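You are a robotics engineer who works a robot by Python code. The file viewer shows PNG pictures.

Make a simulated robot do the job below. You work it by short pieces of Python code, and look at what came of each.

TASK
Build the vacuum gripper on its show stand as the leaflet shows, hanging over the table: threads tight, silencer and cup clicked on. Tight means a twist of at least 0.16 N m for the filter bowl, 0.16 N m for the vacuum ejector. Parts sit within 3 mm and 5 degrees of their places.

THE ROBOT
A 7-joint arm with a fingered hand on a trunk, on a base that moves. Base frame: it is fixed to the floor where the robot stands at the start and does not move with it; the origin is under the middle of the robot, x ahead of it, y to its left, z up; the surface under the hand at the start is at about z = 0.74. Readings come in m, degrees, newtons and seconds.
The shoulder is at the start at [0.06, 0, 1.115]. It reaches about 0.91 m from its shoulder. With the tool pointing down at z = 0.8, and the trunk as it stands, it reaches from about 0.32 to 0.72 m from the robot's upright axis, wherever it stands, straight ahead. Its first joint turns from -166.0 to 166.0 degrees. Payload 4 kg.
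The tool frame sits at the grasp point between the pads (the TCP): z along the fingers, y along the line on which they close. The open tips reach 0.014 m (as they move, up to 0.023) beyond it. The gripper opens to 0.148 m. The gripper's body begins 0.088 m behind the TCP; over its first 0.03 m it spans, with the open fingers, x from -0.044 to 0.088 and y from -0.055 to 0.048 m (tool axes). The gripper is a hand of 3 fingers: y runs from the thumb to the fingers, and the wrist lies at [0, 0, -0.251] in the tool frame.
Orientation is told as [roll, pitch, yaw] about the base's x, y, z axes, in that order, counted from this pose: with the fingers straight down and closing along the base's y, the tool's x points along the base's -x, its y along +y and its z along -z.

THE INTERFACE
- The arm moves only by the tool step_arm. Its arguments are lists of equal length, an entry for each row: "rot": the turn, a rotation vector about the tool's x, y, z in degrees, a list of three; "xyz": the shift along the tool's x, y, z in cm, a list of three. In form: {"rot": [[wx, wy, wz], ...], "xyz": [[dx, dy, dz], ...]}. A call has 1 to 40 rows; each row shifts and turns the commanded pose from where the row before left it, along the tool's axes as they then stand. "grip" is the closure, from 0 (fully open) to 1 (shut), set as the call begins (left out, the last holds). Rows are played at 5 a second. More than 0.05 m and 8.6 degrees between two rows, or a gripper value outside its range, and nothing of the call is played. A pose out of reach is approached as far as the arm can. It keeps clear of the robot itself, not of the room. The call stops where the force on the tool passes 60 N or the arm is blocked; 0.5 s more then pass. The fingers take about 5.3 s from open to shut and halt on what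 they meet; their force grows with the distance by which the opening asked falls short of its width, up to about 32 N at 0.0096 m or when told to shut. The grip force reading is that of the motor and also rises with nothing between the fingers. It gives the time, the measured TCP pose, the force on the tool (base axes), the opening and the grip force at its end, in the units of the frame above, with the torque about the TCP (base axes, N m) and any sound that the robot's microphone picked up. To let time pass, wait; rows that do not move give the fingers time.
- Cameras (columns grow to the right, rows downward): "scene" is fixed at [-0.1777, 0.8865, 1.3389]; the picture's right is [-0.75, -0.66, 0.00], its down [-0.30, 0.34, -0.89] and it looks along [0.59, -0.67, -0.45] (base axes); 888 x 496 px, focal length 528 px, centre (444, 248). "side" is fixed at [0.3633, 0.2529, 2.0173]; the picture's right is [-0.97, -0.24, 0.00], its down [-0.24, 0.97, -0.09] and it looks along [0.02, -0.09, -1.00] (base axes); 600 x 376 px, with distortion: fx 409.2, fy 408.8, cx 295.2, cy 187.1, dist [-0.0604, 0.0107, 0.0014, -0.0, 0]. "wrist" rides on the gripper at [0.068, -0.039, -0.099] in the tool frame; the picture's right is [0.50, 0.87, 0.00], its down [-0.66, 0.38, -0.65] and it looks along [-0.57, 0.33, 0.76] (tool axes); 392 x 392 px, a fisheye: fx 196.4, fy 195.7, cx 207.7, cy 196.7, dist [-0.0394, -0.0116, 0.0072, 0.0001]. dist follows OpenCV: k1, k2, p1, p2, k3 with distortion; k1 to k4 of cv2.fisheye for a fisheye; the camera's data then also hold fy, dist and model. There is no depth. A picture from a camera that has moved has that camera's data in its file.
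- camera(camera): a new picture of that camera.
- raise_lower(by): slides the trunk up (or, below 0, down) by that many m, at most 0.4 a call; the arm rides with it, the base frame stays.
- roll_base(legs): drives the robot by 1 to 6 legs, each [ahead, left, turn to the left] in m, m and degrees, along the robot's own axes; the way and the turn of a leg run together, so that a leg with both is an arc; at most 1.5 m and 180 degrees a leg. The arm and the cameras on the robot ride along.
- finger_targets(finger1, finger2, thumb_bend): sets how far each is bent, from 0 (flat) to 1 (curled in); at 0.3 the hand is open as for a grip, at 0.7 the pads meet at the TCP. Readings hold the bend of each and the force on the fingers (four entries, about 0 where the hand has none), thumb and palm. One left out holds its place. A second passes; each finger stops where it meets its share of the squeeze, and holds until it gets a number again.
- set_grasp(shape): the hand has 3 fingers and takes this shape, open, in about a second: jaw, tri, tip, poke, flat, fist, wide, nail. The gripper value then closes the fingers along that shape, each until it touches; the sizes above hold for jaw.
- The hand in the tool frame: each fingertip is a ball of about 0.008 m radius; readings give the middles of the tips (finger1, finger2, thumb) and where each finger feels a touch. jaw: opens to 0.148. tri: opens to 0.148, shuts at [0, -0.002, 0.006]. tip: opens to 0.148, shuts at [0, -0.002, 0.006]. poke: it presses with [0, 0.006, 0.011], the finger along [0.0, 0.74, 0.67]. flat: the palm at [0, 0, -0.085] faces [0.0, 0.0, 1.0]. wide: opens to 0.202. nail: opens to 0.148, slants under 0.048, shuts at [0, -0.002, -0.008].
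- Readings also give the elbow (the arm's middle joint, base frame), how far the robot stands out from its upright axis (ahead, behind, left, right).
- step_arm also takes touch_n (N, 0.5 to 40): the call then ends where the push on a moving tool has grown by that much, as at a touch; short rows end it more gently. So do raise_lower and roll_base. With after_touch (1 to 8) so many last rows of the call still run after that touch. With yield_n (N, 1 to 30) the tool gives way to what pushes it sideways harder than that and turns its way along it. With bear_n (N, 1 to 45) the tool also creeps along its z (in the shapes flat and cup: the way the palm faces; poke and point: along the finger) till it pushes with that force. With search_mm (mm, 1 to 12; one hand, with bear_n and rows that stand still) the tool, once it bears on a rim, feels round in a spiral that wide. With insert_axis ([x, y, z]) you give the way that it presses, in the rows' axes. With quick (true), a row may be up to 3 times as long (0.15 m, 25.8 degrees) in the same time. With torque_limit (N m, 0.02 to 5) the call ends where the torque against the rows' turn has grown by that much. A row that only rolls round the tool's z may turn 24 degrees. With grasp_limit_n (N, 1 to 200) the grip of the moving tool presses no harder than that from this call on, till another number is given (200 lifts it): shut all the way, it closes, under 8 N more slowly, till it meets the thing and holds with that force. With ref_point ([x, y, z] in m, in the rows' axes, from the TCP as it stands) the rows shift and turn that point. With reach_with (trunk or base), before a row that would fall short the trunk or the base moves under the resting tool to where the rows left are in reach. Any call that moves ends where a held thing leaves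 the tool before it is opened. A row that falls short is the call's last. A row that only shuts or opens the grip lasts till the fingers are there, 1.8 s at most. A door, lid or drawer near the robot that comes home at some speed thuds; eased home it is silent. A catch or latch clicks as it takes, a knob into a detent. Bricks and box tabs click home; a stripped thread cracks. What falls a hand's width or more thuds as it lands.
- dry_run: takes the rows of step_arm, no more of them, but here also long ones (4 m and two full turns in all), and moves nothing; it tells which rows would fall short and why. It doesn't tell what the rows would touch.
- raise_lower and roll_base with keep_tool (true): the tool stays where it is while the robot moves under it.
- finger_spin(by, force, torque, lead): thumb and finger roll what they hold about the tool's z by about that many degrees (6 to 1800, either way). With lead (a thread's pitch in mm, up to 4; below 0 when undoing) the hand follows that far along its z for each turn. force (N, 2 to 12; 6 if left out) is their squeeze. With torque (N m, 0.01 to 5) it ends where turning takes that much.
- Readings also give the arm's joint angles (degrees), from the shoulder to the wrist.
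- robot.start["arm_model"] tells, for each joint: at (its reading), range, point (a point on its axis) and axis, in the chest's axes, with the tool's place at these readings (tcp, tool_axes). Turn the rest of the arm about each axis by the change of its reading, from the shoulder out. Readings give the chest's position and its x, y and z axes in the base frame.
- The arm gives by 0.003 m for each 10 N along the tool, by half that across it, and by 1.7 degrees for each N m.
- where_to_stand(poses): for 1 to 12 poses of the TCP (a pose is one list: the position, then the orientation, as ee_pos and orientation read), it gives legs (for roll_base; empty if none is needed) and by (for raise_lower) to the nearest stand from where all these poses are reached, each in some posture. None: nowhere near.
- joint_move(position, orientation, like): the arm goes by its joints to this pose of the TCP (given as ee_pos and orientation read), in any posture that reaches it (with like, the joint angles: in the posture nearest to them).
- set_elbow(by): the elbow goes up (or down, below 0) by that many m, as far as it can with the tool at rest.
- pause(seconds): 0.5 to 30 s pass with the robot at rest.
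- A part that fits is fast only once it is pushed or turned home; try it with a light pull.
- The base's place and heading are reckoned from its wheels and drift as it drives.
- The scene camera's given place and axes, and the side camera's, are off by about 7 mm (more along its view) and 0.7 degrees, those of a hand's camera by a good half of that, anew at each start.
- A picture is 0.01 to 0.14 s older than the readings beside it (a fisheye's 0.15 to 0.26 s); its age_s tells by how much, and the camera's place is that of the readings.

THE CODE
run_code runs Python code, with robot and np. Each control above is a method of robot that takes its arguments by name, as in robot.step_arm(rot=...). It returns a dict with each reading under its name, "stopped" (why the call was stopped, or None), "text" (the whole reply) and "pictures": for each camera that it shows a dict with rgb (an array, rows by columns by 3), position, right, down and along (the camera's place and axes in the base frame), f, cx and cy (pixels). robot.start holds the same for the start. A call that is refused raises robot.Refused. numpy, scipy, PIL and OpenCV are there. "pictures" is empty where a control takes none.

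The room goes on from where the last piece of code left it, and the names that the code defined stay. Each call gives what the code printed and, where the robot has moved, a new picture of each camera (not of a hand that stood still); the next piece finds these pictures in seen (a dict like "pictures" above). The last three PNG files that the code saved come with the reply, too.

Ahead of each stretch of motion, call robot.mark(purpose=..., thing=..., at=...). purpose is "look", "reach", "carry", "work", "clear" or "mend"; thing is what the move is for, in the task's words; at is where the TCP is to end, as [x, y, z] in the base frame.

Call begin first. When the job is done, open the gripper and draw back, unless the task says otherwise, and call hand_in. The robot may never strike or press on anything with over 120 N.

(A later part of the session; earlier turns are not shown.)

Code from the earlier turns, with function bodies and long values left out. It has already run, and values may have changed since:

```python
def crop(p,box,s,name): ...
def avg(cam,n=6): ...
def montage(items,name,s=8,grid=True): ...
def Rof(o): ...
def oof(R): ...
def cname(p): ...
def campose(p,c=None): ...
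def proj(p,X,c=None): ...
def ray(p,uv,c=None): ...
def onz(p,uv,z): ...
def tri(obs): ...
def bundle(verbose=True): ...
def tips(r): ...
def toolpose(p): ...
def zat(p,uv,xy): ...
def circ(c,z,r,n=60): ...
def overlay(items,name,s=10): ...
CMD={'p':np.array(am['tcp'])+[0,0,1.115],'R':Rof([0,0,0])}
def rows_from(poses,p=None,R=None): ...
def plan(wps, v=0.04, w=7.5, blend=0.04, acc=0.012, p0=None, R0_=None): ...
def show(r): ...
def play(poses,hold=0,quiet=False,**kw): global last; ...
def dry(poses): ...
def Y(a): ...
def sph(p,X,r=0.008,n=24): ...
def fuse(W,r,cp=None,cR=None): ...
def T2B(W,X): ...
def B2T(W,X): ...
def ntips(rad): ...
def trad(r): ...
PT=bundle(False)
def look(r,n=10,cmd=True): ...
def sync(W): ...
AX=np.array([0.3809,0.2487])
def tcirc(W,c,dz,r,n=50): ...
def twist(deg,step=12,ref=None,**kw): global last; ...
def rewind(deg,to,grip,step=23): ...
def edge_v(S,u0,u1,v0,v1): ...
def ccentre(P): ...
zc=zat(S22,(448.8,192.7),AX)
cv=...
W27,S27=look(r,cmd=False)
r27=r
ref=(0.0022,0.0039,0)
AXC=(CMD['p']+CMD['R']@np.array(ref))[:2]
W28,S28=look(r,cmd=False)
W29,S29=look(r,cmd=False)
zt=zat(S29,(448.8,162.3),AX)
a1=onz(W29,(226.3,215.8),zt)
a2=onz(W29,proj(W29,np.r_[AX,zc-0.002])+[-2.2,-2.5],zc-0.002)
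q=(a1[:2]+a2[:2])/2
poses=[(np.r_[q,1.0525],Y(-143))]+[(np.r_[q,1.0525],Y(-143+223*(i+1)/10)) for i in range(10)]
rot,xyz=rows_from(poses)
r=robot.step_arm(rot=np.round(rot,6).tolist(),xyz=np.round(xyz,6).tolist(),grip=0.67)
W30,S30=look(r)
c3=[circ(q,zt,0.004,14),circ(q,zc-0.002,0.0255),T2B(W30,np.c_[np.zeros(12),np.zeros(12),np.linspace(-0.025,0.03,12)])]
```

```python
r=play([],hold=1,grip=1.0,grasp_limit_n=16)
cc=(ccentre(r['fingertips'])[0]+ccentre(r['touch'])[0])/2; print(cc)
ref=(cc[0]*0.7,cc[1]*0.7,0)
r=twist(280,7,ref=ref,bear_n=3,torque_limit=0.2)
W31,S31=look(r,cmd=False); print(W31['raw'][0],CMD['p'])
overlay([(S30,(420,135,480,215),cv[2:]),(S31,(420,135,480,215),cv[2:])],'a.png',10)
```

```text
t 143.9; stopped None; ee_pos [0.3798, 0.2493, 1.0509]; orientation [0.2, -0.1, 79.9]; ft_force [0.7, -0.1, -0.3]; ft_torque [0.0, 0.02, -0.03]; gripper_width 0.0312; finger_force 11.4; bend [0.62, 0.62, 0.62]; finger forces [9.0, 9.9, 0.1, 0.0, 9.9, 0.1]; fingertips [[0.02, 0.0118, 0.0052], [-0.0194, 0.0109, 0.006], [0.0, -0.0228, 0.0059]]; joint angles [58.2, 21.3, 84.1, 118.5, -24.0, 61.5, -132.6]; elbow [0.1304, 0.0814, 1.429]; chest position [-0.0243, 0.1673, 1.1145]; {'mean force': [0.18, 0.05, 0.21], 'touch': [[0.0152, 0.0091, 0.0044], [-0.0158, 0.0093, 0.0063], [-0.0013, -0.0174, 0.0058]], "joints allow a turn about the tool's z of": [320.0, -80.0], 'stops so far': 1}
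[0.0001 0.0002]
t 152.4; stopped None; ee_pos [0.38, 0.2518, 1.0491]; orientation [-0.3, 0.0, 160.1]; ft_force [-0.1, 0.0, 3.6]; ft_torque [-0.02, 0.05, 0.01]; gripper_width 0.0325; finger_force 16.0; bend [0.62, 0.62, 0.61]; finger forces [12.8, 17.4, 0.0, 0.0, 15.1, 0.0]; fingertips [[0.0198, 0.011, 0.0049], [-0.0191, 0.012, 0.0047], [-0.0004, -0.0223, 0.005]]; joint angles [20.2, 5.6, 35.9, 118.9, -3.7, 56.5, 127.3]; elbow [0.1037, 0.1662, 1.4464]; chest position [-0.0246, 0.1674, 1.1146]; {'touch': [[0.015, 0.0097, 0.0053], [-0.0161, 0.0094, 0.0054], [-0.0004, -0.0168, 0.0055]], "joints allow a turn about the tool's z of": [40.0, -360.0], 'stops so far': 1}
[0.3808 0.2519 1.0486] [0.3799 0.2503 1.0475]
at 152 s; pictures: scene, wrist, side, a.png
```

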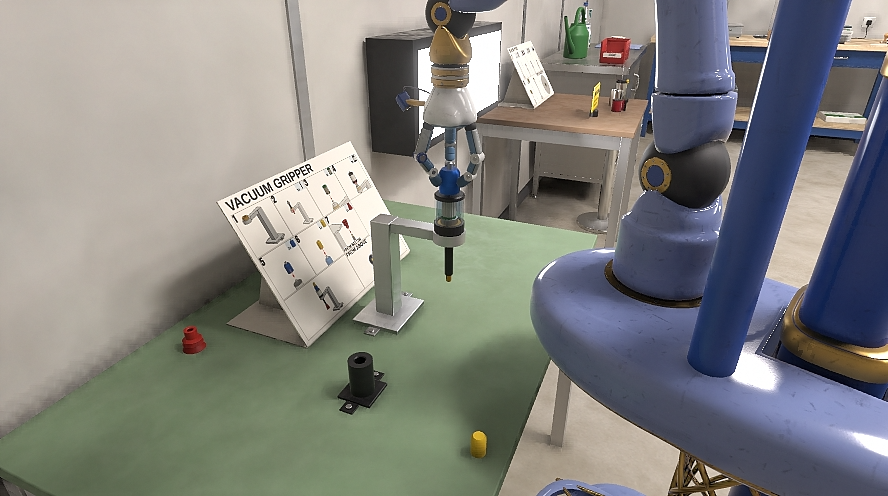

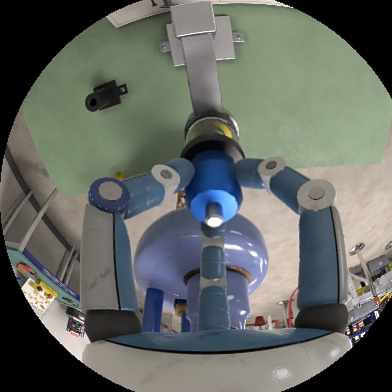

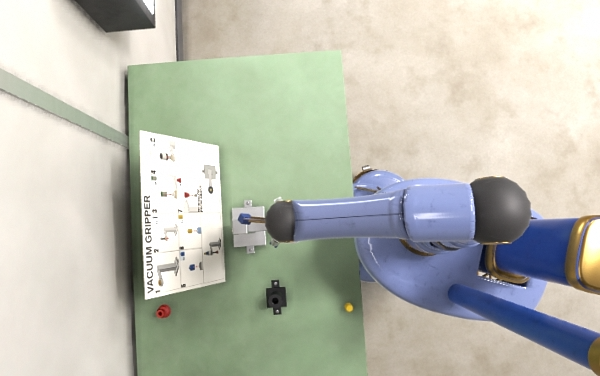

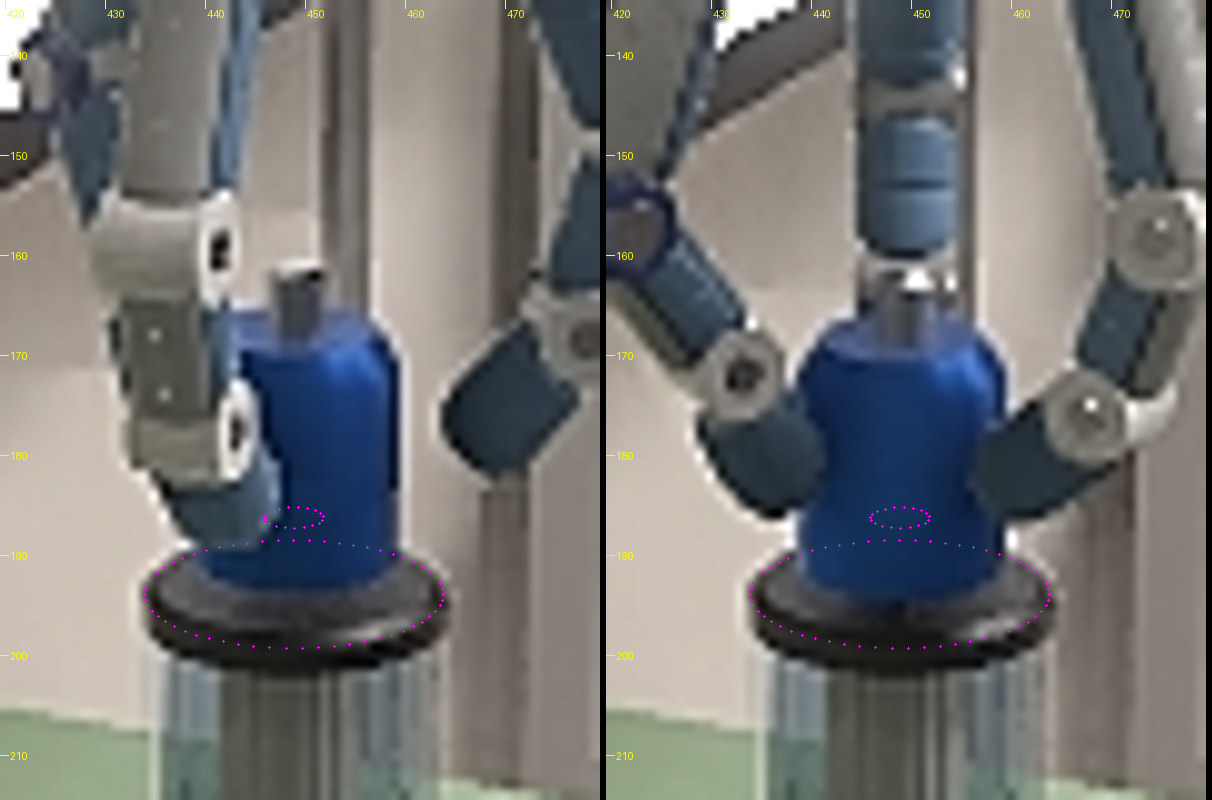

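```python
pics=[S31]
for k in range(2):
    r=rewind(300,(0.3801,0.2507,last['ee_pos'][2]),0.69)
    r=play([],hold=1,grip=1.0,grasp_limit_n=16,quiet=True)
    r=twist(300,7.5,bear_n=3,torque_limit=0.13)
    pics.append(avg('scene',3))
    if r['stopped']: break
overlay([(s,(420,135,480,215),cv[2:]) for s in pics],'a.png',10)
```

```text
t 157.3; stopped None; ee_pos [0.3792, 0.2502, 1.0498]; orientation [0.0, 0.0, 100.1]; ft_force [-0.4, 0.2, -0.4]; ft_torque [-0.01, -0.02, 0.02]; gripper_width 0.0467; finger_force 0.1; bend [0.58, 0.58, 0.57]; finger forces [0.1, 0.0, 0.1, 0.0, 0.0, 0.0]; fingertips [[0.0273, 0.015, 0.0056], [-0.025, 0.0144, 0.0064], [-0.0001, -0.0309, 0.0059]]; joint angles [49.9, 12.0, 70.3, 118.7, -13.4, 57.9, -163.1]; elbow [0.1149, 0.1287, 1.443]; chest position [-0.0244, 0.1673, 1.1149]; {"joints allow a turn about the tool's z of": [340.0, -60.0], 'stops so far': 1}
t 167.2; stopped None; ee_pos [0.3796, 0.2518, 1.0471]; orientation [-0.2, 0.1, 160.0]; ft_force [-1.8, 1.8, 3.2]; ft_torque [0.04, 0.07, 0.04]; gripper_width 0.033; finger_force 16.1; bend [0.62, 0.62, 0.62]; finger forces [13.7, 15.6, 0.1, 0.0, 15.4, 0.1]; fingertips [[0.0209, 0.0113, 0.0051], [-0.0202, 0.0108, 0.0047], [-0.0006, -0.0216, 0.0045]]; joint angles [13.5, 5.5, 28.9, 119.1, -3.0, 56.0, 126.7]; elbow [0.1035, 0.167, 1.4475]; chest position [-0.0249, 0.1675, 1.1149]; {'touch': [[0.0154, 0.0099, 0.0047], [-0.0161, 0.0088, 0.0047], [-0.0001, -0.0168, 0.0052]], "joints allow a turn about the tool's z of": [40.0, -360.0], 'stops so far': 1}
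t 172.2; stopped None; ee_pos [0.3805, 0.2506, 1.0479]; orientation [0.1, 0.0, 100.4]; ft_force [-1.3, 0.3, 0.2]; ft_torque [-0.03, 0.0, -0.03]; gripper_width 0.047; finger_force 0.1; bend [0.58, 0.58, 0.57]; finger forces [0.0, 0.1, 0.0, 0.1, 0.0, 0.0]; fingertips [[0.0267, 0.0166, 0.0044], [-0.027, 0.0144, 0.0059], [-0.0008, -0.031, 0.0072]]; joint angles [35.1, 7.9, 52.6, 118.9, -7.5, 56.7, -169.2]; elbow [0.1091, 0.1517, 1.4461]; chest position [-0.0235, 0.1665, 1.1151]; {"joints allow a turn about the tool's z of": [340.0, -60.0], 'stops so far': 1}
t 182.4; stopped stopped in row 40: the torque grew by the amount asked; the commanded pose is now the measured one; ee_pos [0.3788, 0.2514, 1.0437]; orientation [0.1, -0.2, 164.7]; ft_force [-2.4, 1.5, 0.9]; ft_torque [-0.05, 0.02, 0.11]; gripper_width 0.0325; finger_force 15.9; bend [0.62, 0.62, 0.61]; finger forces [13.8, 15.3, 0.0, 0.0, 14.1, 0.0]; fingertips [[0.0215, 0.0104, 0.0046], [-0.019, 0.0118, 0.0059], [0.0003, -0.0219, 0.0047]]; joint angles [6.8, 5.5, 21.9, 119.2, -2.3, 55.9, 121.4]; elbow [0.103, 0.1712, 1.4496]; chest position [-0.0237, 0.1667, 1.115]; {'touch': [[0.0157, 0.0084, 0.0048], [-0.0146, 0.0098, 0.006], [-0.0005, -0.0173, 0.0052]], "joints allow a turn about the tool's z of": [50.0, -360.0], 'stops so far': 1, 'stopped in row 40': 'the torque grew by the amount asked; the commanded pose is now the measured one'}
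at 182 s; pictures: scene, wrist, side, a.png
```

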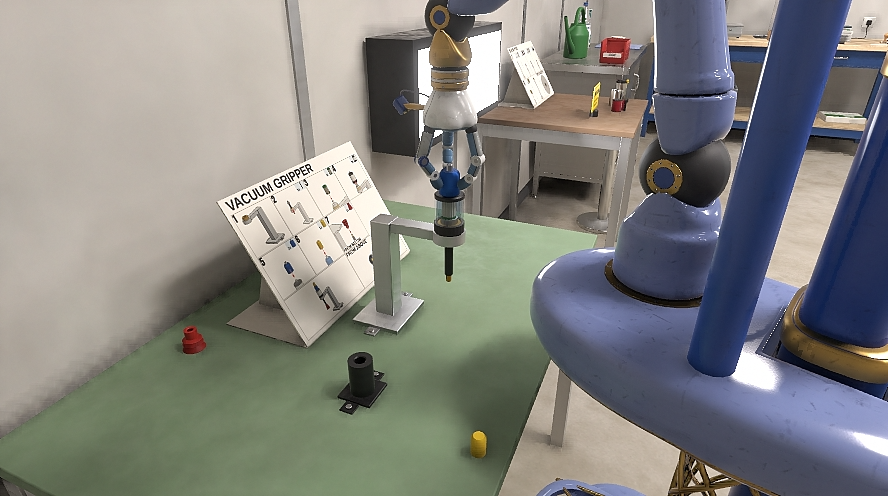

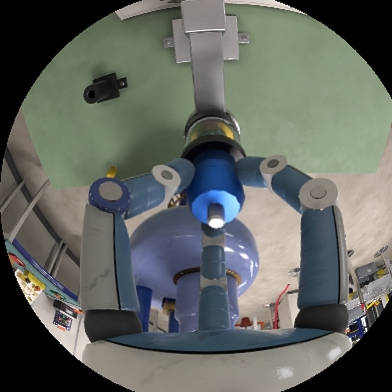

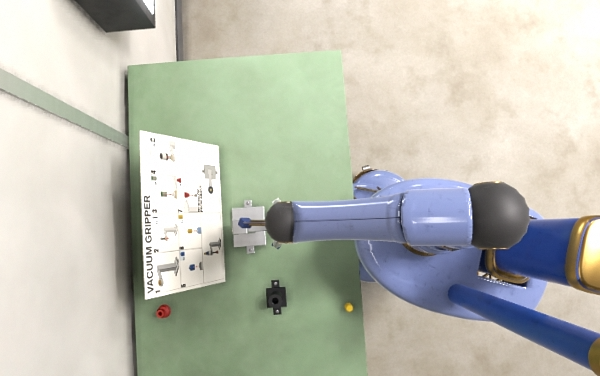

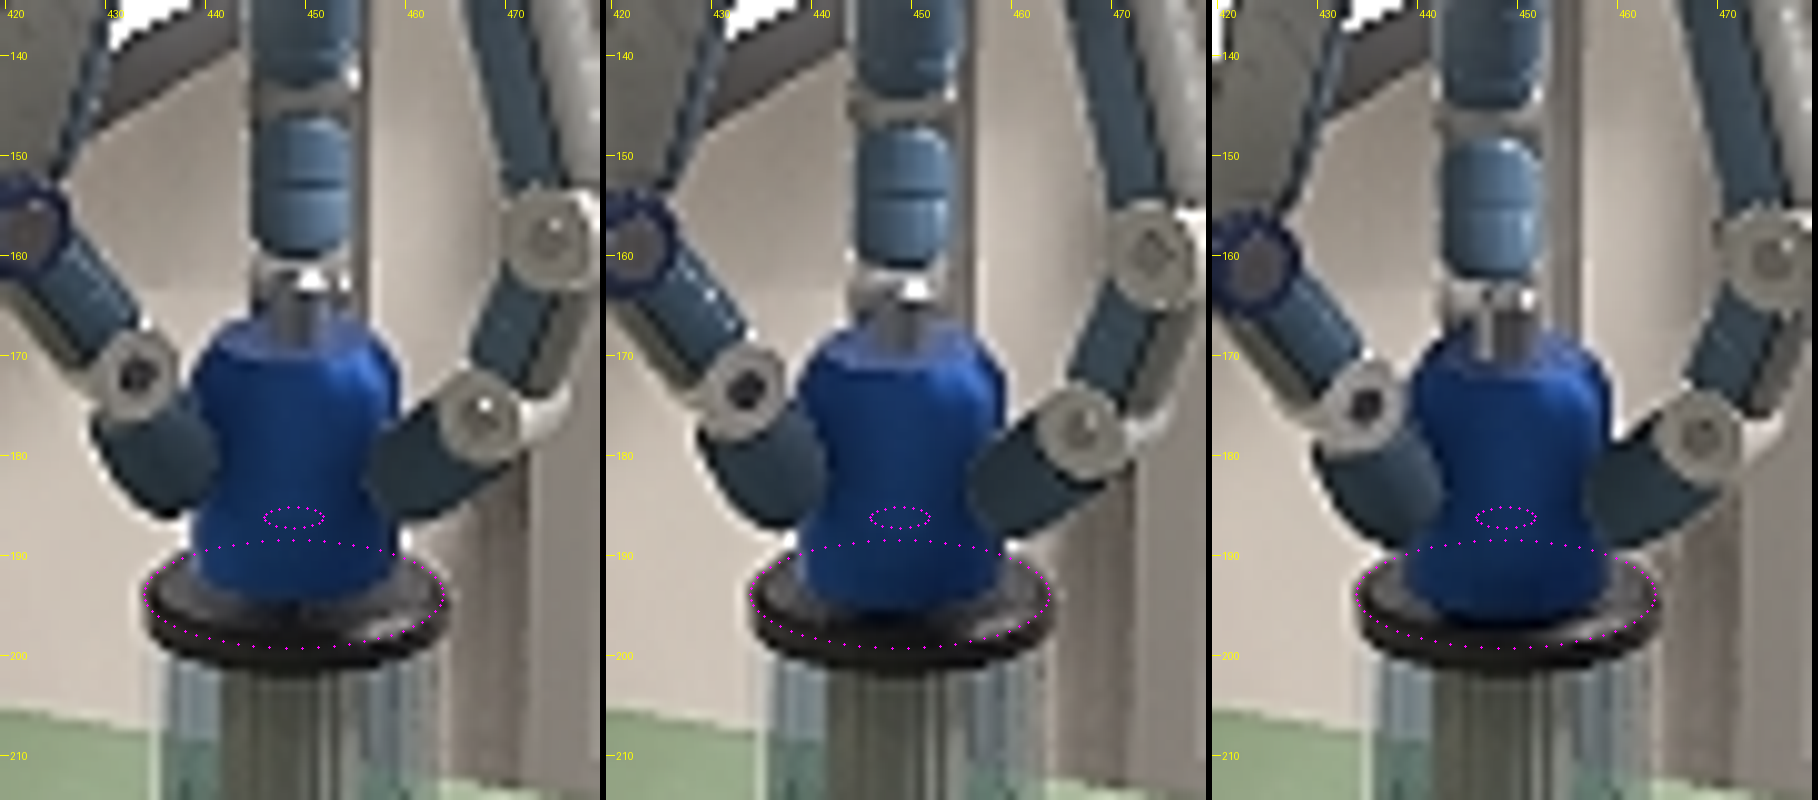

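```python
r=twist(24,1.5,torque_limit=0.13,grasp_limit_n=22)
r=robot.pause(seconds=0.5); show(r)
```

```text
t 183.7; stopped stopped in row 4: the torque grew by the amount asked; the commanded pose is now the measured one; ee_pos [0.3789, 0.2513, 1.0442]; orientation [0.3, -0.3, 160.8]; ft_force [0.1, -0.8, 0.3]; ft_torque [-0.09, 0.0, 0.18]; gripper_width 0.0326; finger_force 21.9; bend [0.62, 0.63, 0.62]; finger forces [21.0, 19.2, 0.1, 0.1, 18.2, 0.1]; fingertips [[0.0215, 0.0104, 0.0046], [-0.0187, 0.0124, 0.0056], [0.0003, -0.0212, 0.0052]]; joint angles [6.2, 5.7, 21.6, 119.0, -2.6, 56.2, 125.9]; elbow [0.1038, 0.1691, 1.4466]; chest position [-0.0236, 0.1664, 1.1151]; {'touch': [[0.0162, 0.0088, 0.0054], [-0.014, 0.0104, 0.0053], [-0.0003, -0.0154, 0.0053]], "joints allow a turn about the tool's z of": [40.0, -300.0], 'stops so far': 1, 'stopped in row 4': 'the torque grew by the amount asked; the commanded pose is now the measured one'}
t 184.2; stopped None; ee_pos [0.3789, 0.2513, 1.0442]; orientation [0.5, -0.3, 160.8]; ft_force [0.1, -0.5, -0.5]; ft_torque [-0.05, 0.0, 0.21]; gripper_width 0.0326; finger_force 21.9; bend [0.62, 0.63, 0.62]; finger forces [21.0, 19.3, 0.0, 0.0, 18.0, 0.1]; fingertips [[0.0215, 0.0104, 0.0046], [-0.0187, 0.0124, 0.0056], [0.0003, -0.0212, 0.0052]]; joint angles [6.2, 5.7, 21.7, 119.0, -2.6, 56.2, 125.9]; elbow [0.1038, 0.1691, 1.4466]; chest position [-0.0235, 0.1664, 1.1151]; {'mean force': [0.04, -0.01, -0.24], 'touch': [[0.0172, 0.0107, 0.0042], [-0.0141, 0.011, 0.0051], [0.0, -0.0156, 0.005]], 'stops so far': 1}
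at 184 s; pictures: scene, wrist, side
```

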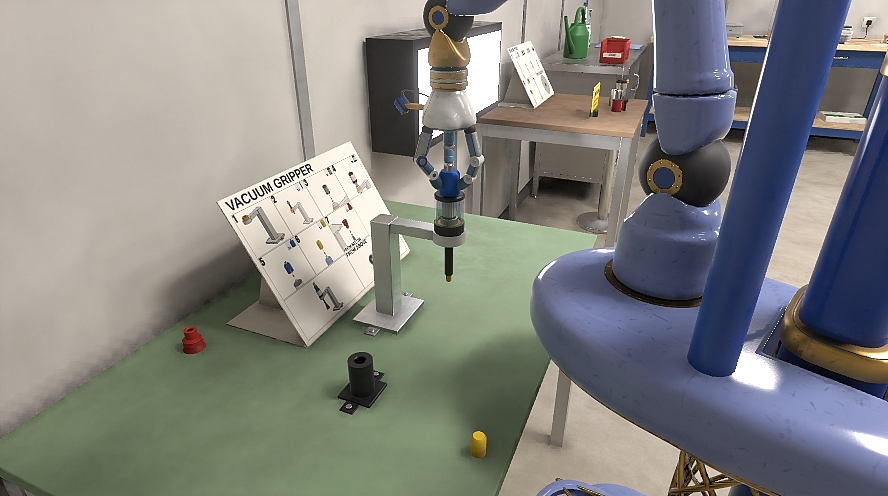

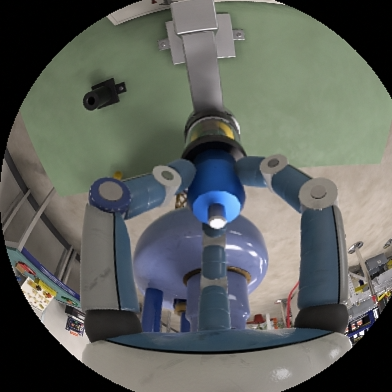

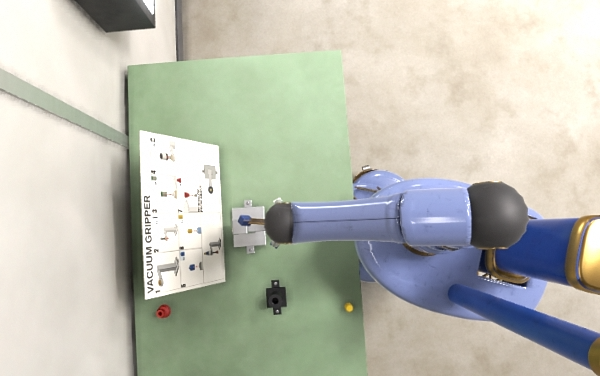

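```python
r=twist(2,1,torque_limit=0.07)
CMD['p']=np.array([0.3793,0.2512,1.0444]); CMD['R']=Rof(r['orientation'])
p=CMD['p']; sl=PT['sil']; print(sl)
robot.mark(purpose='clear',thing='vacuum ejector',at=[p[0],p[1],1.11])
r=play([],hold=1,grip=0.66,quiet=True)
robot.mark(purpose='reach',thing='silencer',at=[sl[0],sl[1],0.77])
pl=plan([((p[0],p[1],1.125),Y(162)),((0.29,0.40,1.08),None),((sl[0],sl[1],0.93),Y(-150)),((sl[0],sl[1],0.80),Y(-150))],blend=[0.025,0.08,0.07])
d=dry(pl)
if 'every row' in d['text']:
    r=play(pl,hold=1,grip=0.70)
    W32,S32=look(r); print(W32['raw'][0],CMD['p'])
    sc=[circ(sl,sl[2],0.009,30),circ(sl,0.742,0.011,30)]
    overlay([(W32,(150,110,275,235),sc),(S32,(445,390,515,470),sc)],'a.png',9)
```

```text
t 184.8; stopped None; ee_pos [0.3791, 0.2513, 1.0442]; orientation [0.5, -0.4, 158.9]; ft_force [-0.6, -0.1, -0.2]; ft_torque [0.02, 0.05, 0.25]; gripper_width 0.033; finger_force 21.6; bend [0.62, 0.63, 0.62]; finger forces [21.3, 20.0, 0.0, 0.0, 18.2, 0.0]; fingertips [[0.0215, 0.0104, 0.0046], [-0.0187, 0.0124, 0.0056], [0.0003, -0.0212, 0.0052]]; joint angles [6.0, 5.7, 21.5, 118.9, -2.7, 56.4, 127.8]; elbow [0.1038, 0.1691, 1.4466]; chest position [-0.0234, 0.1664, 1.115]; {'touch': [[0.016, 0.0103, 0.005], [-0.0136, 0.0104, 0.0056], [0.0003, -0.0164, 0.0052]], "joints allow a turn about the tool's z of": [40.0, -300.0], 'stops so far': 1}
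[0.1503 0.4495 0.7734]
18 every row is in reach
fingertips at the last pose, as now bent (base frame): [[0.185, 0.453, 0.794], [0.136, 0.424, 0.794], [0.136, 0.482, 0.794]]
t 190.3; stopped None; ee_pos [0.1526, 0.4549, 0.8013]; orientation [-0.2, 0.1, -150.5]; ft_force [-0.7, 0.4, 0.7]; ft_torque [0.02, -0.01, 0.0]; gripper_width 0.0443; finger_force 0.0; bend [0.58, 0.58, 0.58]; finger forces [0.0, 0.0, 0.0, 0.0, 0.0, 0.0]; fingertips [[0.0261, 0.0152, 0.0062], [-0.0262, 0.0149, 0.0054], [0.0004, -0.0296, 0.0052]]; joint angles [-61.6, 36.3, 7.0, 135.9, -27.0, 8.8, 154.3]; elbow [0.1434, 0.3669, 1.3672]; chest position [-0.0237, 0.1666, 1.1154]; {"joints allow a turn about the tool's z of": [110.0, -360.0], 'stops so far': 1}
[0.152  0.4557 0.8019] [0.1503 0.4495 0.8   ]
at 190 s; pictures: scene, wrist, side, a.png
```

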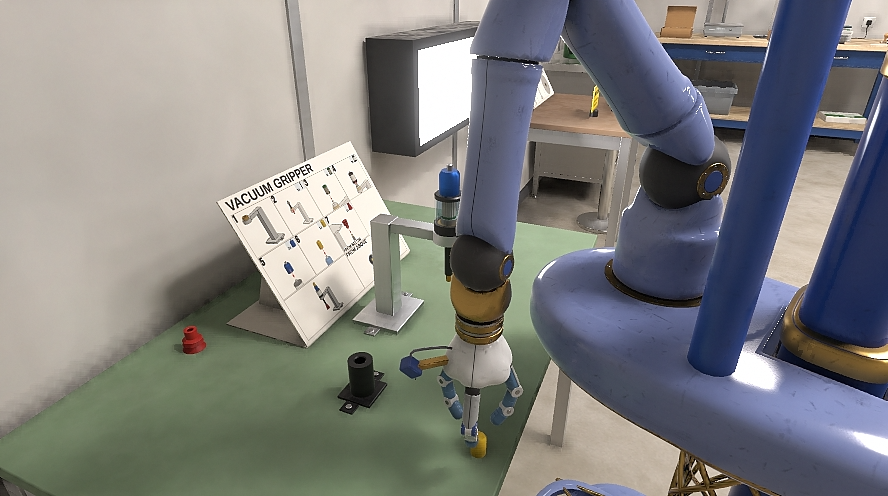

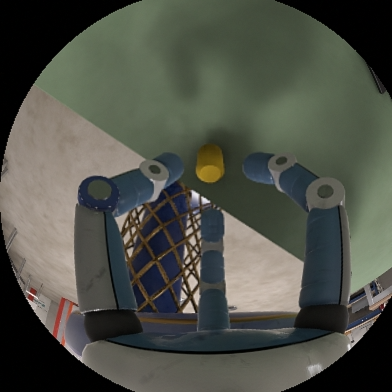

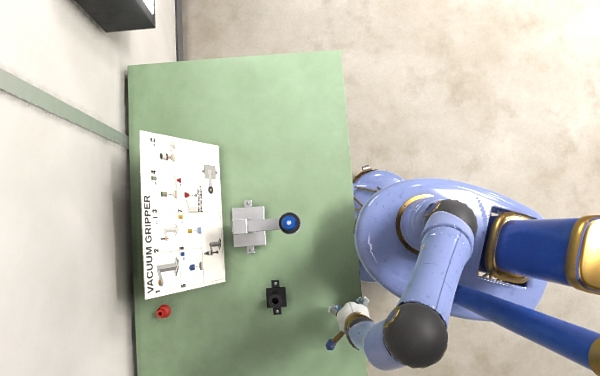

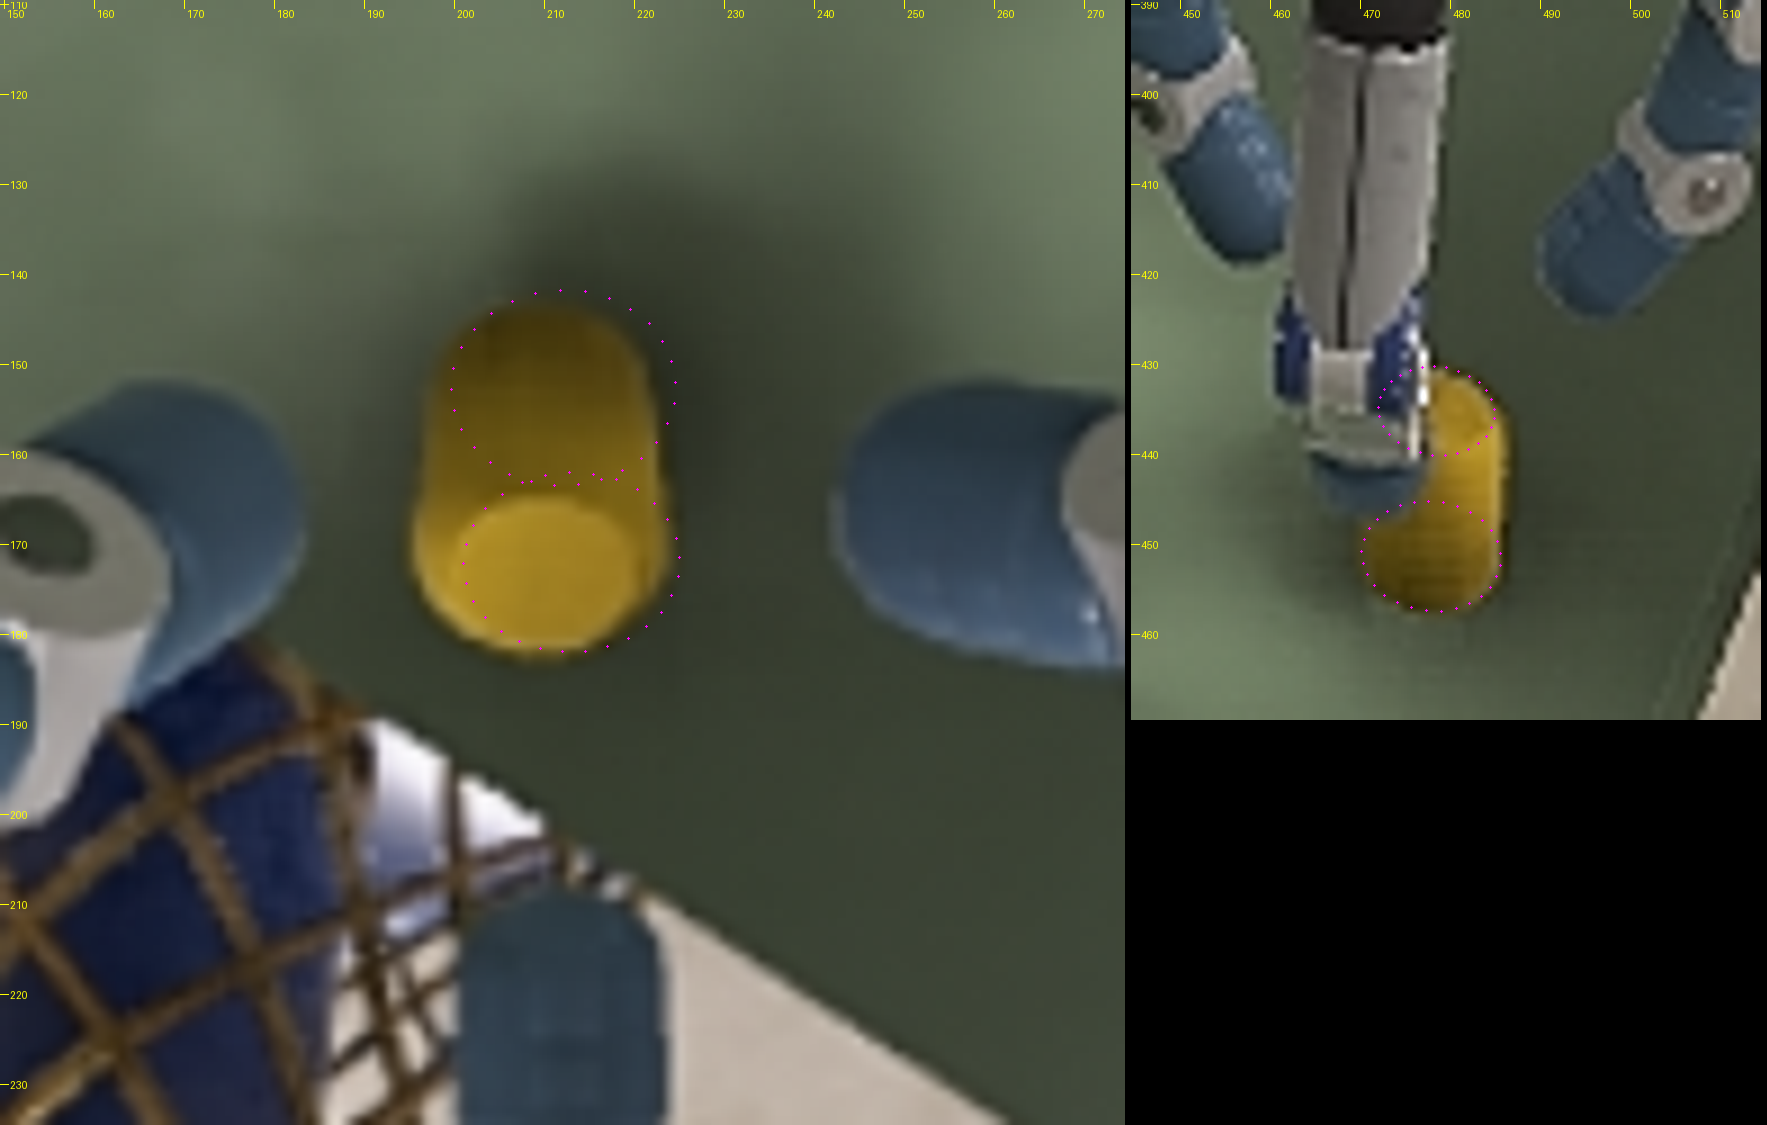

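```python
fuse(W32,last); CMD['p']=W32['tp'].copy(); CMD['R']=W32['tR'].copy()
s2=onz(W32,(210.1,173.4),0.7734); print(s2,W32['tp'],oof(W32['tR']))
q=s2[:2]
play(plan([((*q,0.785),Y(-150)),((*q,0.768),Y(-150))],v=0.02,acc=0.008,blend=0.012),grip=0.76,hold=1)
r=play([],hold=2,grip=1.0,grasp_limit_n=25)
W33,S33=look(r); print(W33['raw'][0],CMD['p'],ccentre(r['fingertips']),ccentre(r['touch']))
sc=[circ(s2,s2[2],0.008,30),circ(s2,0.742,0.011,30)]
overlay([(W33,(150,110,275,235),sc),(S33,(445,390,515,470),sc)],'a.png',9)
```

```text
[0.1483 0.4512 0.7734] [0.1523 0.4553 0.8016] [  -0.2446    0.0536 -150.5129]
t 191.6; stopped None; ee_pos [0.1489, 0.4493, 0.7664]; orientation [0.4, 0.2, -150.0]; ft_force [0.3, -0.5, 0.1]; ft_torque [-0.02, -0.02, 0.0]; gripper_width 0.0357; finger_force 0.1; bend [0.61, 0.61, 0.6]; finger forces [0.0, 0.1, 0.0, 0.0, 0.0, 0.0]; fingertips [[0.0215, 0.0128, 0.0052], [-0.0216, 0.0128, 0.0055], [0.0004, -0.0257, 0.0066]]; joint angles [-67.6, 42.9, 1.2, 135.0, -26.9, 2.5, 155.2]; elbow [0.1325, 0.4014, 1.336]; chest position [-0.0236, 0.1666, 1.1154]; {"joints allow a turn about the tool's z of": [120.0, -190.0], 'stops so far': 1}
t 193.2; stopped None; ee_pos [0.1489, 0.4494, 0.7666]; orientation [0.4, 0.2, -150.0]; ft_force [-0.3, -0.1, 0.0]; ft_torque [-0.02, -0.02, -0.02]; gripper_width 0.018; finger_force 24.7; bend [0.66, 0.67, 0.65]; finger forces [22.8, 22.5, 0.0, 0.0, 23.2, 0.0]; fingertips [[0.0148, 0.0091, 0.005], [-0.0111, 0.0081, 0.0048], [0.0, -0.0154, 0.0052]]; joint angles [-67.7, 42.8, 1.1, 135.0, -26.9, 2.5, 155.3]; elbow [0.1325, 0.4014, 1.336]; chest position [-0.0236, 0.1666, 1.1154]; {'mean force': [-0.17, -0.04, 0.23], 'touch': [[0.0106, 0.0065, 0.0055], [-0.0086, 0.0062, 0.006], [-0.0003, -0.0106, 0.0052]], "joints allow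 a turn about the tool's z of": [120.0, -190.0], 'stops so far': 1}
[0.1492 0.4491 0.7659] [0.1483 0.4512 0.768 ] (array([0.0022, 0.    ]), np.float64(0.01555590727636904)) (array([0.0011, 0.0005]), np.float64(0.011223935267059393))
at 193 s; pictures: scene, wrist, side, a.png
```

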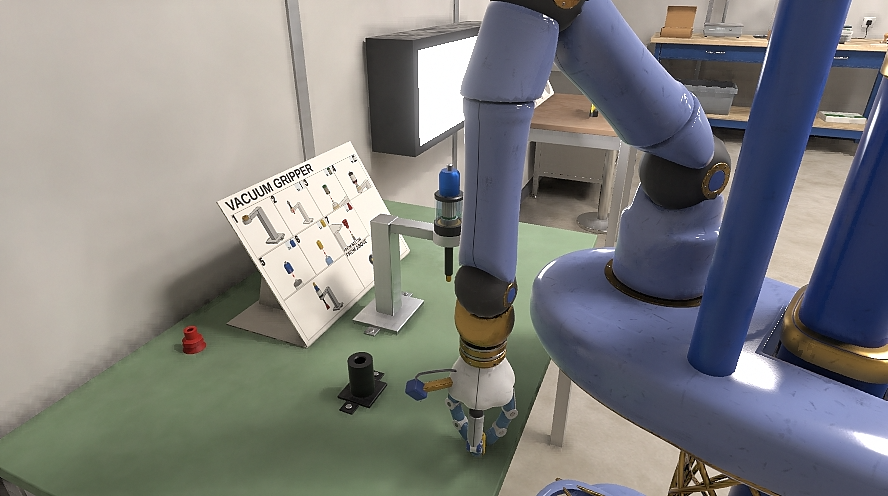

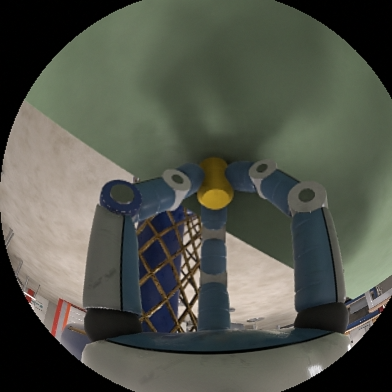

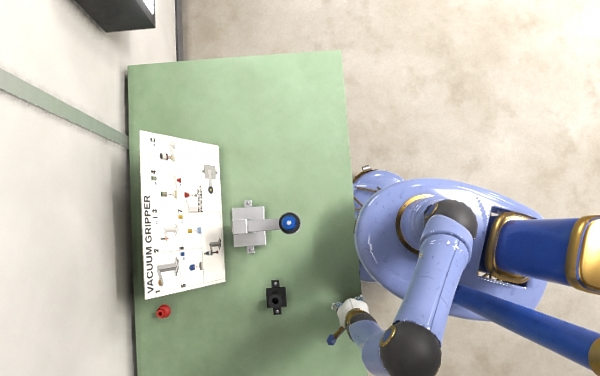

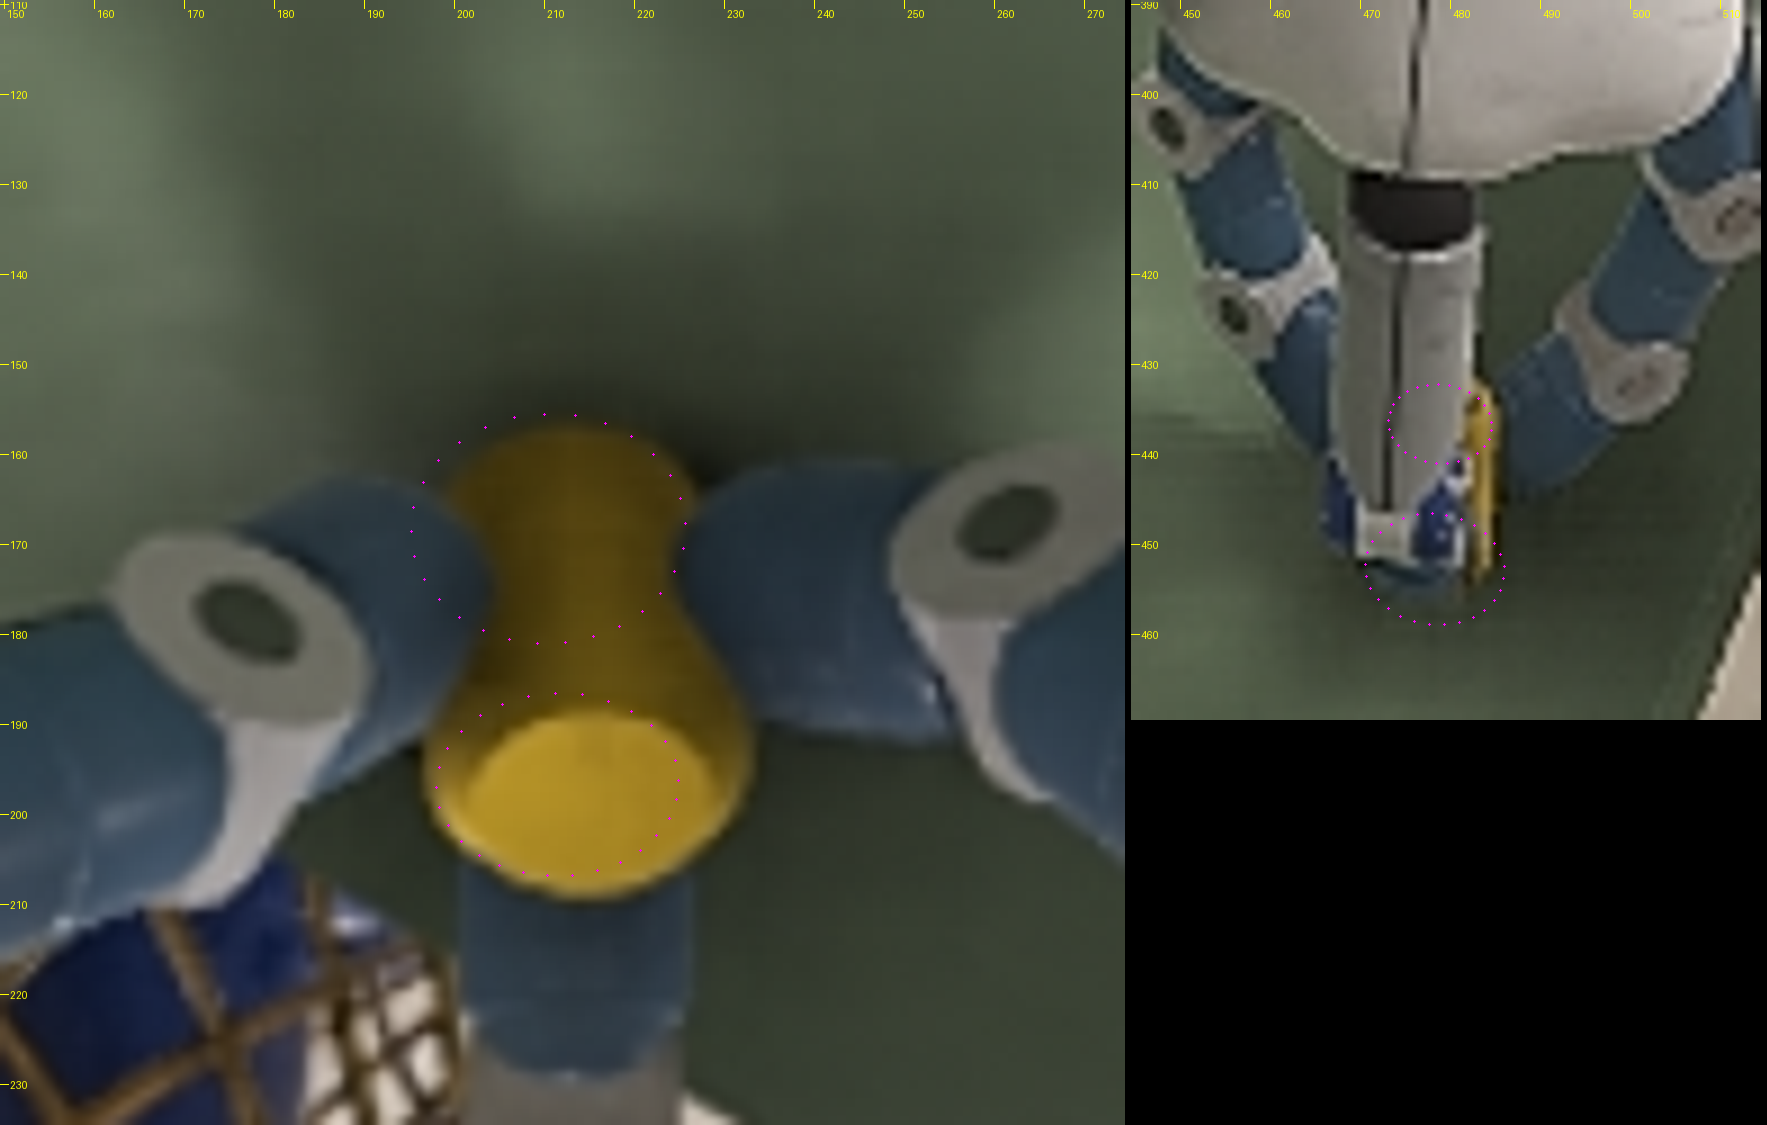

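```python
CMD['R']=W33['tR'].copy(); fuse(W33,last); CMD['p']=W33['tp'].copy(); print(oof(CMD['R']),oof(W33['raw'][1]))
stl=B2T(W33,onz(W33,(215.1,199.0),0.7734)); print(stl)
AX2=np.array([0.3799,0.2508]); Rq=Y(162)
tgt=np.r_[AX2,1.071+0.011+0.0315]-Rq@stl; print(tgt)
robot.mark(purpose='carry',thing='silencer',at=(tgt-[0,0,0.02]).tolist())
p=CMD['p']
pl=plan([((p[0],p[1],0.80),Y(-150)),((p[0]+0.01,p[1],1.0),None),((0.29,0.39,1.15),None),((tgt[0],tgt[1],1.15),Rq),(tgt,Rq)],blend=[0.02,0.1,0.08,0.035])
d=dry(pl)
r=play(pl,hold=2)
W34,S34=look(r,cmd=False); r34=r; print(W34['raw'][0],CMD['p'],oof(W34['tR']))
cv=[tcirc(W34,stl,0,0.008,24),tcirc(W34,stl,0.0315,0.011),circ(AX2,zc-0.002,0.0255),circ(AX2,1.071,0.004,20),circ(AX2,1.0605,0.013)]
overlay([(W34,(165,95,265,230),cv),(S34,(420,115,480,205),cv)],'a.png',10)
```

```text
[   0.242     0.1037 -150.0444] [   0.3259    0.1112 -150.1328]
[ 0.0002  0.0011 -0.0071]
[0.38   0.2519 1.1064]
19 every row is in reach
fingertips at the last pose, as now bent (base frame): [[0.391, 0.238, 1.101], [0.366, 0.247, 1.101], [0.384, 0.266, 1.101]]
t 197.5; stopped None; ee_pos [0.3812, 0.252, 1.1051]; orientation [-0.1, -0.2, 162.2]; ft_force [-0.1, 0.9, -0.1]; ft_torque [0.01, 0.0, 0.01]; gripper_width 0.0177; finger_force 24.5; bend [0.66, 0.67, 0.65]; finger forces [22.7, 23.3, 0.0, 0.0, 24.2, 0.1]; fingertips [[0.0133, 0.0081, 0.005], [-0.0119, 0.0071, 0.0064], [0.0, -0.0154, 0.0052]]; joint angles [-18.9, 1.4, -5.2, 112.1, 0.3, 66.7, 121.3]; elbow [0.0793, 0.1774, 1.4519]; chest position [-0.0235, 0.1665, 1.1154]; {'mean force': [-0.1, -0.06, -0.39], 'touch': [[0.0111, 0.0064, 0.0049], [-0.0077, 0.0044, 0.0055], [0.0002, -0.0109, 0.0051]], "joints allow a turn about the tool's z of": [50.0, -290.0], 'stops so far': 1}
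[0.3824 0.2507 1.1074] [0.38   0.2519 1.1064] [ -0.0897  -0.2904 162.1769]
at 198 s; pictures: scene, wrist, side, a.png
```

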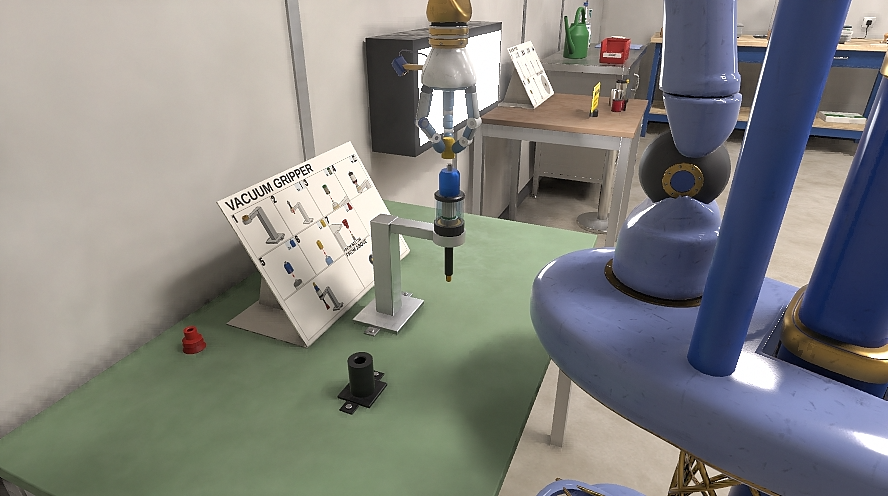

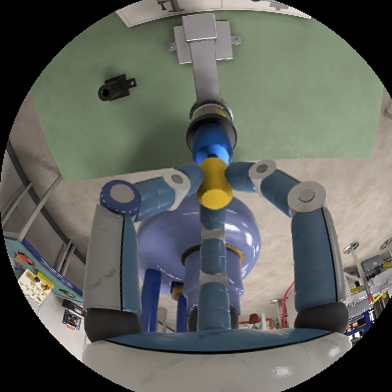

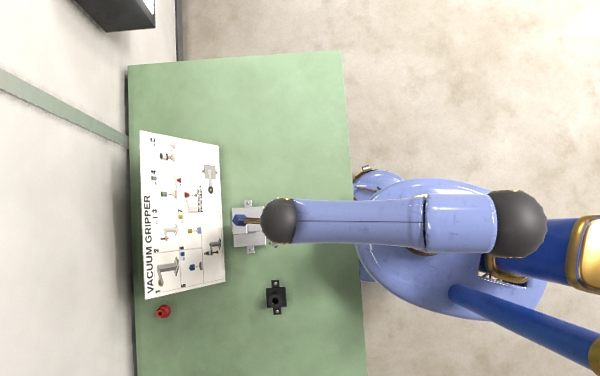

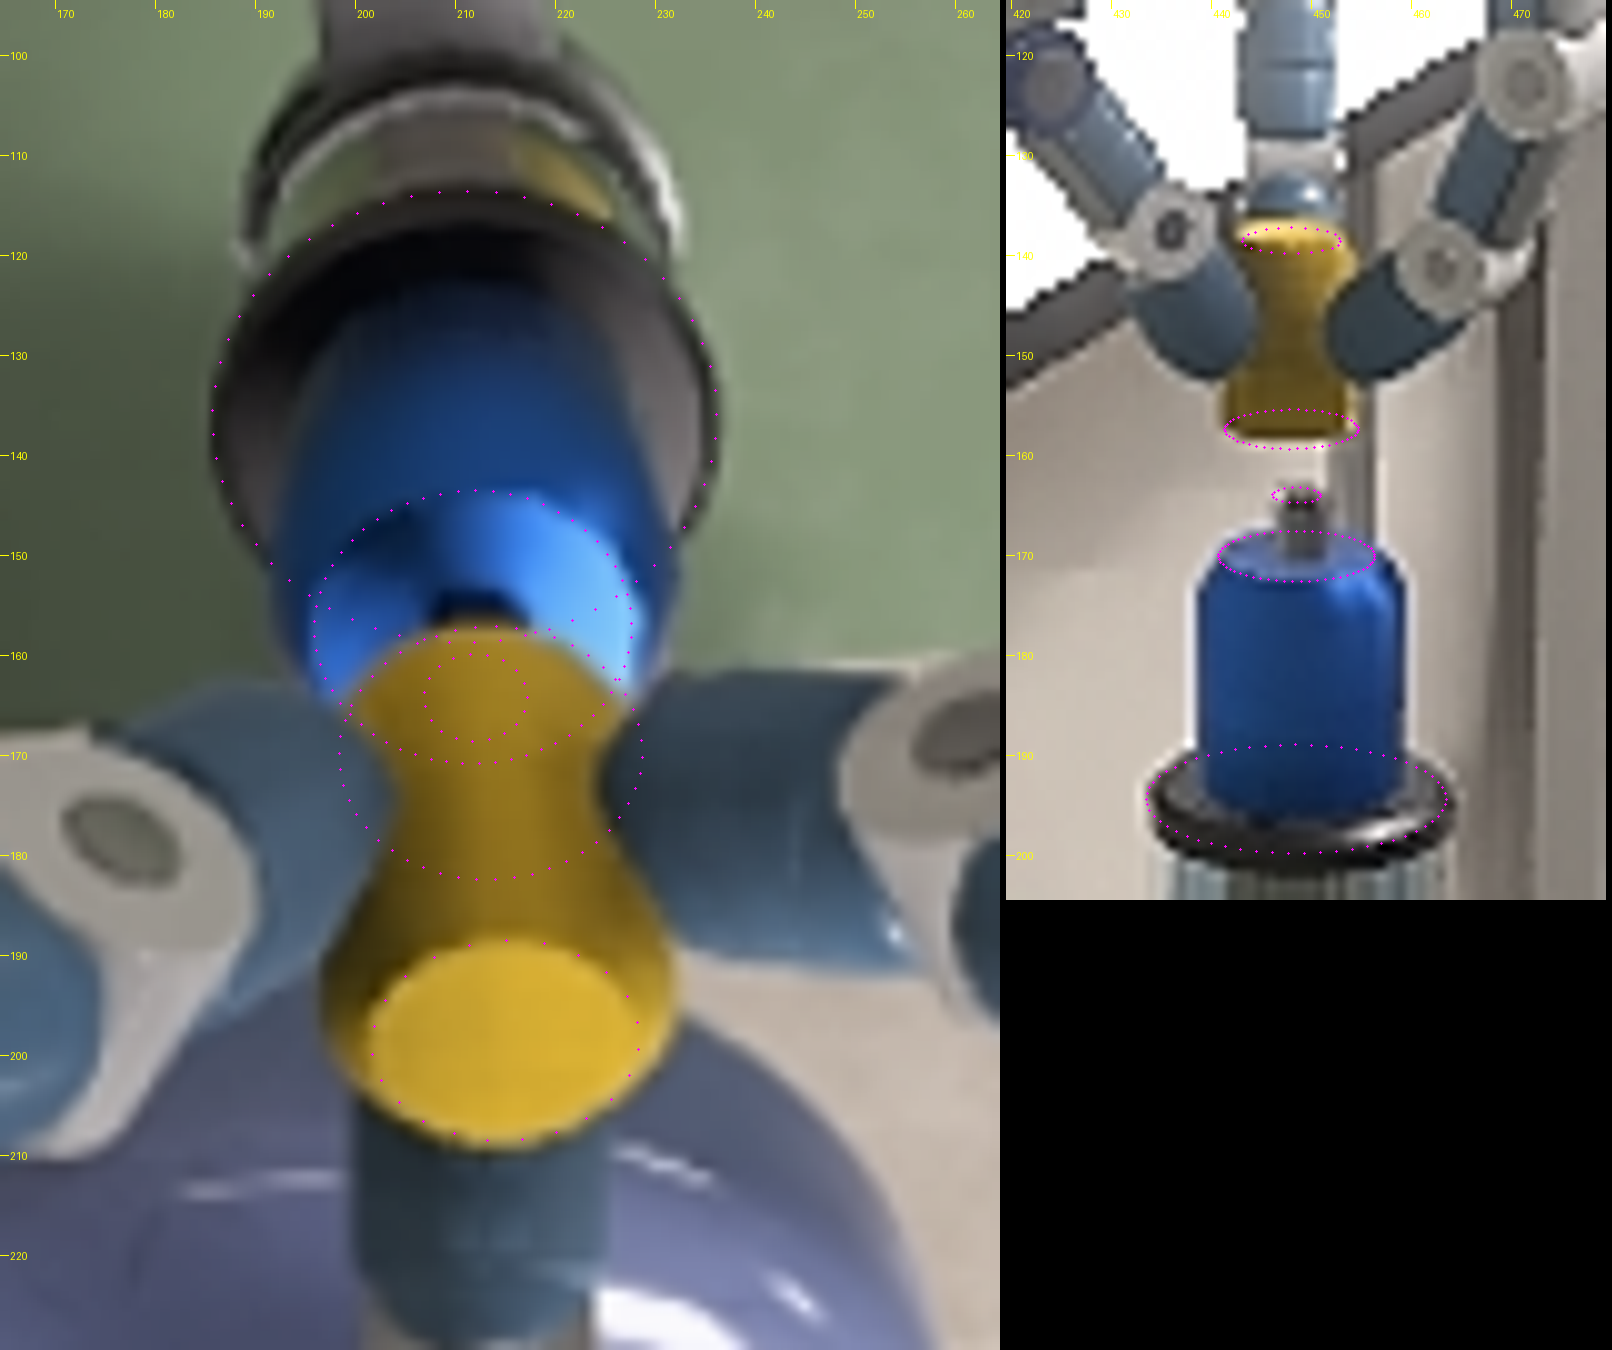

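```python
p=CMD['p']+[-0.0022,0.0002,0]
r=play(plan([(p-[0,0,0.005],Rq),(p-[0,0,0.025],Rq)],v=0.003,acc=0.004,blend=0.002),touch_n=5)
W35,S35=look(r,cmd=False); r35=r; print(W35['raw'][0],CMD['p'])
if r['stopped']: CMD['p'][2]=W35['tp'][2]
overlay([(W35,(165,95,265,230),cv[2:]),(S35,(420,115,480,205),cv[2:])],'a.png',10)
```

```text
t 200.2; stopped stopped in row 10: the force on the tool changed by as much as was asked; the commanded pose now lies on the row's line, as far along as the tool got; ee_pos [0.3779, 0.2508, 1.0833]; orientation [0.0, 0.0, 162.2]; ft_force [1.6, -2.3, -1.6]; ft_torque [-0.05, -0.02, -0.03]; gripper_width 0.0183; finger_force 25.1; bend [0.66, 0.67, 0.65]; finger forces [24.5, 23.5, 0.0, 0.0, 23.8, 0.0]; fingertips [[0.0133, 0.0081, 0.005], [-0.0119, 0.0071, 0.0064], [0.0, -0.0154, 0.0052]]; joint angles [-19.0, 1.9, -5.0, 115.5, 0.2, 62.6, 121.7]; elbow [0.0845, 0.1813, 1.4498]; chest position [-0.0232, 0.1662, 1.1153]; {'touch': [[0.0109, 0.0057, 0.0053], [-0.0087, 0.0048, 0.0051], [0.0005, -0.0105, 0.0048]], "joints allow a turn about the tool's z of": [50.0, -290.0], 'heard': 'snap', 'stops so far': 1, 'stopped in row 10': "the force on the tool changed by as much as was asked; the commanded pose now lies on the row's line, as far along as the tool got"}
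[0.3785 0.2531 1.0844] [0.3778 0.2521 1.0814]
at 200 s; pictures: scene, wrist, side, a.png
```

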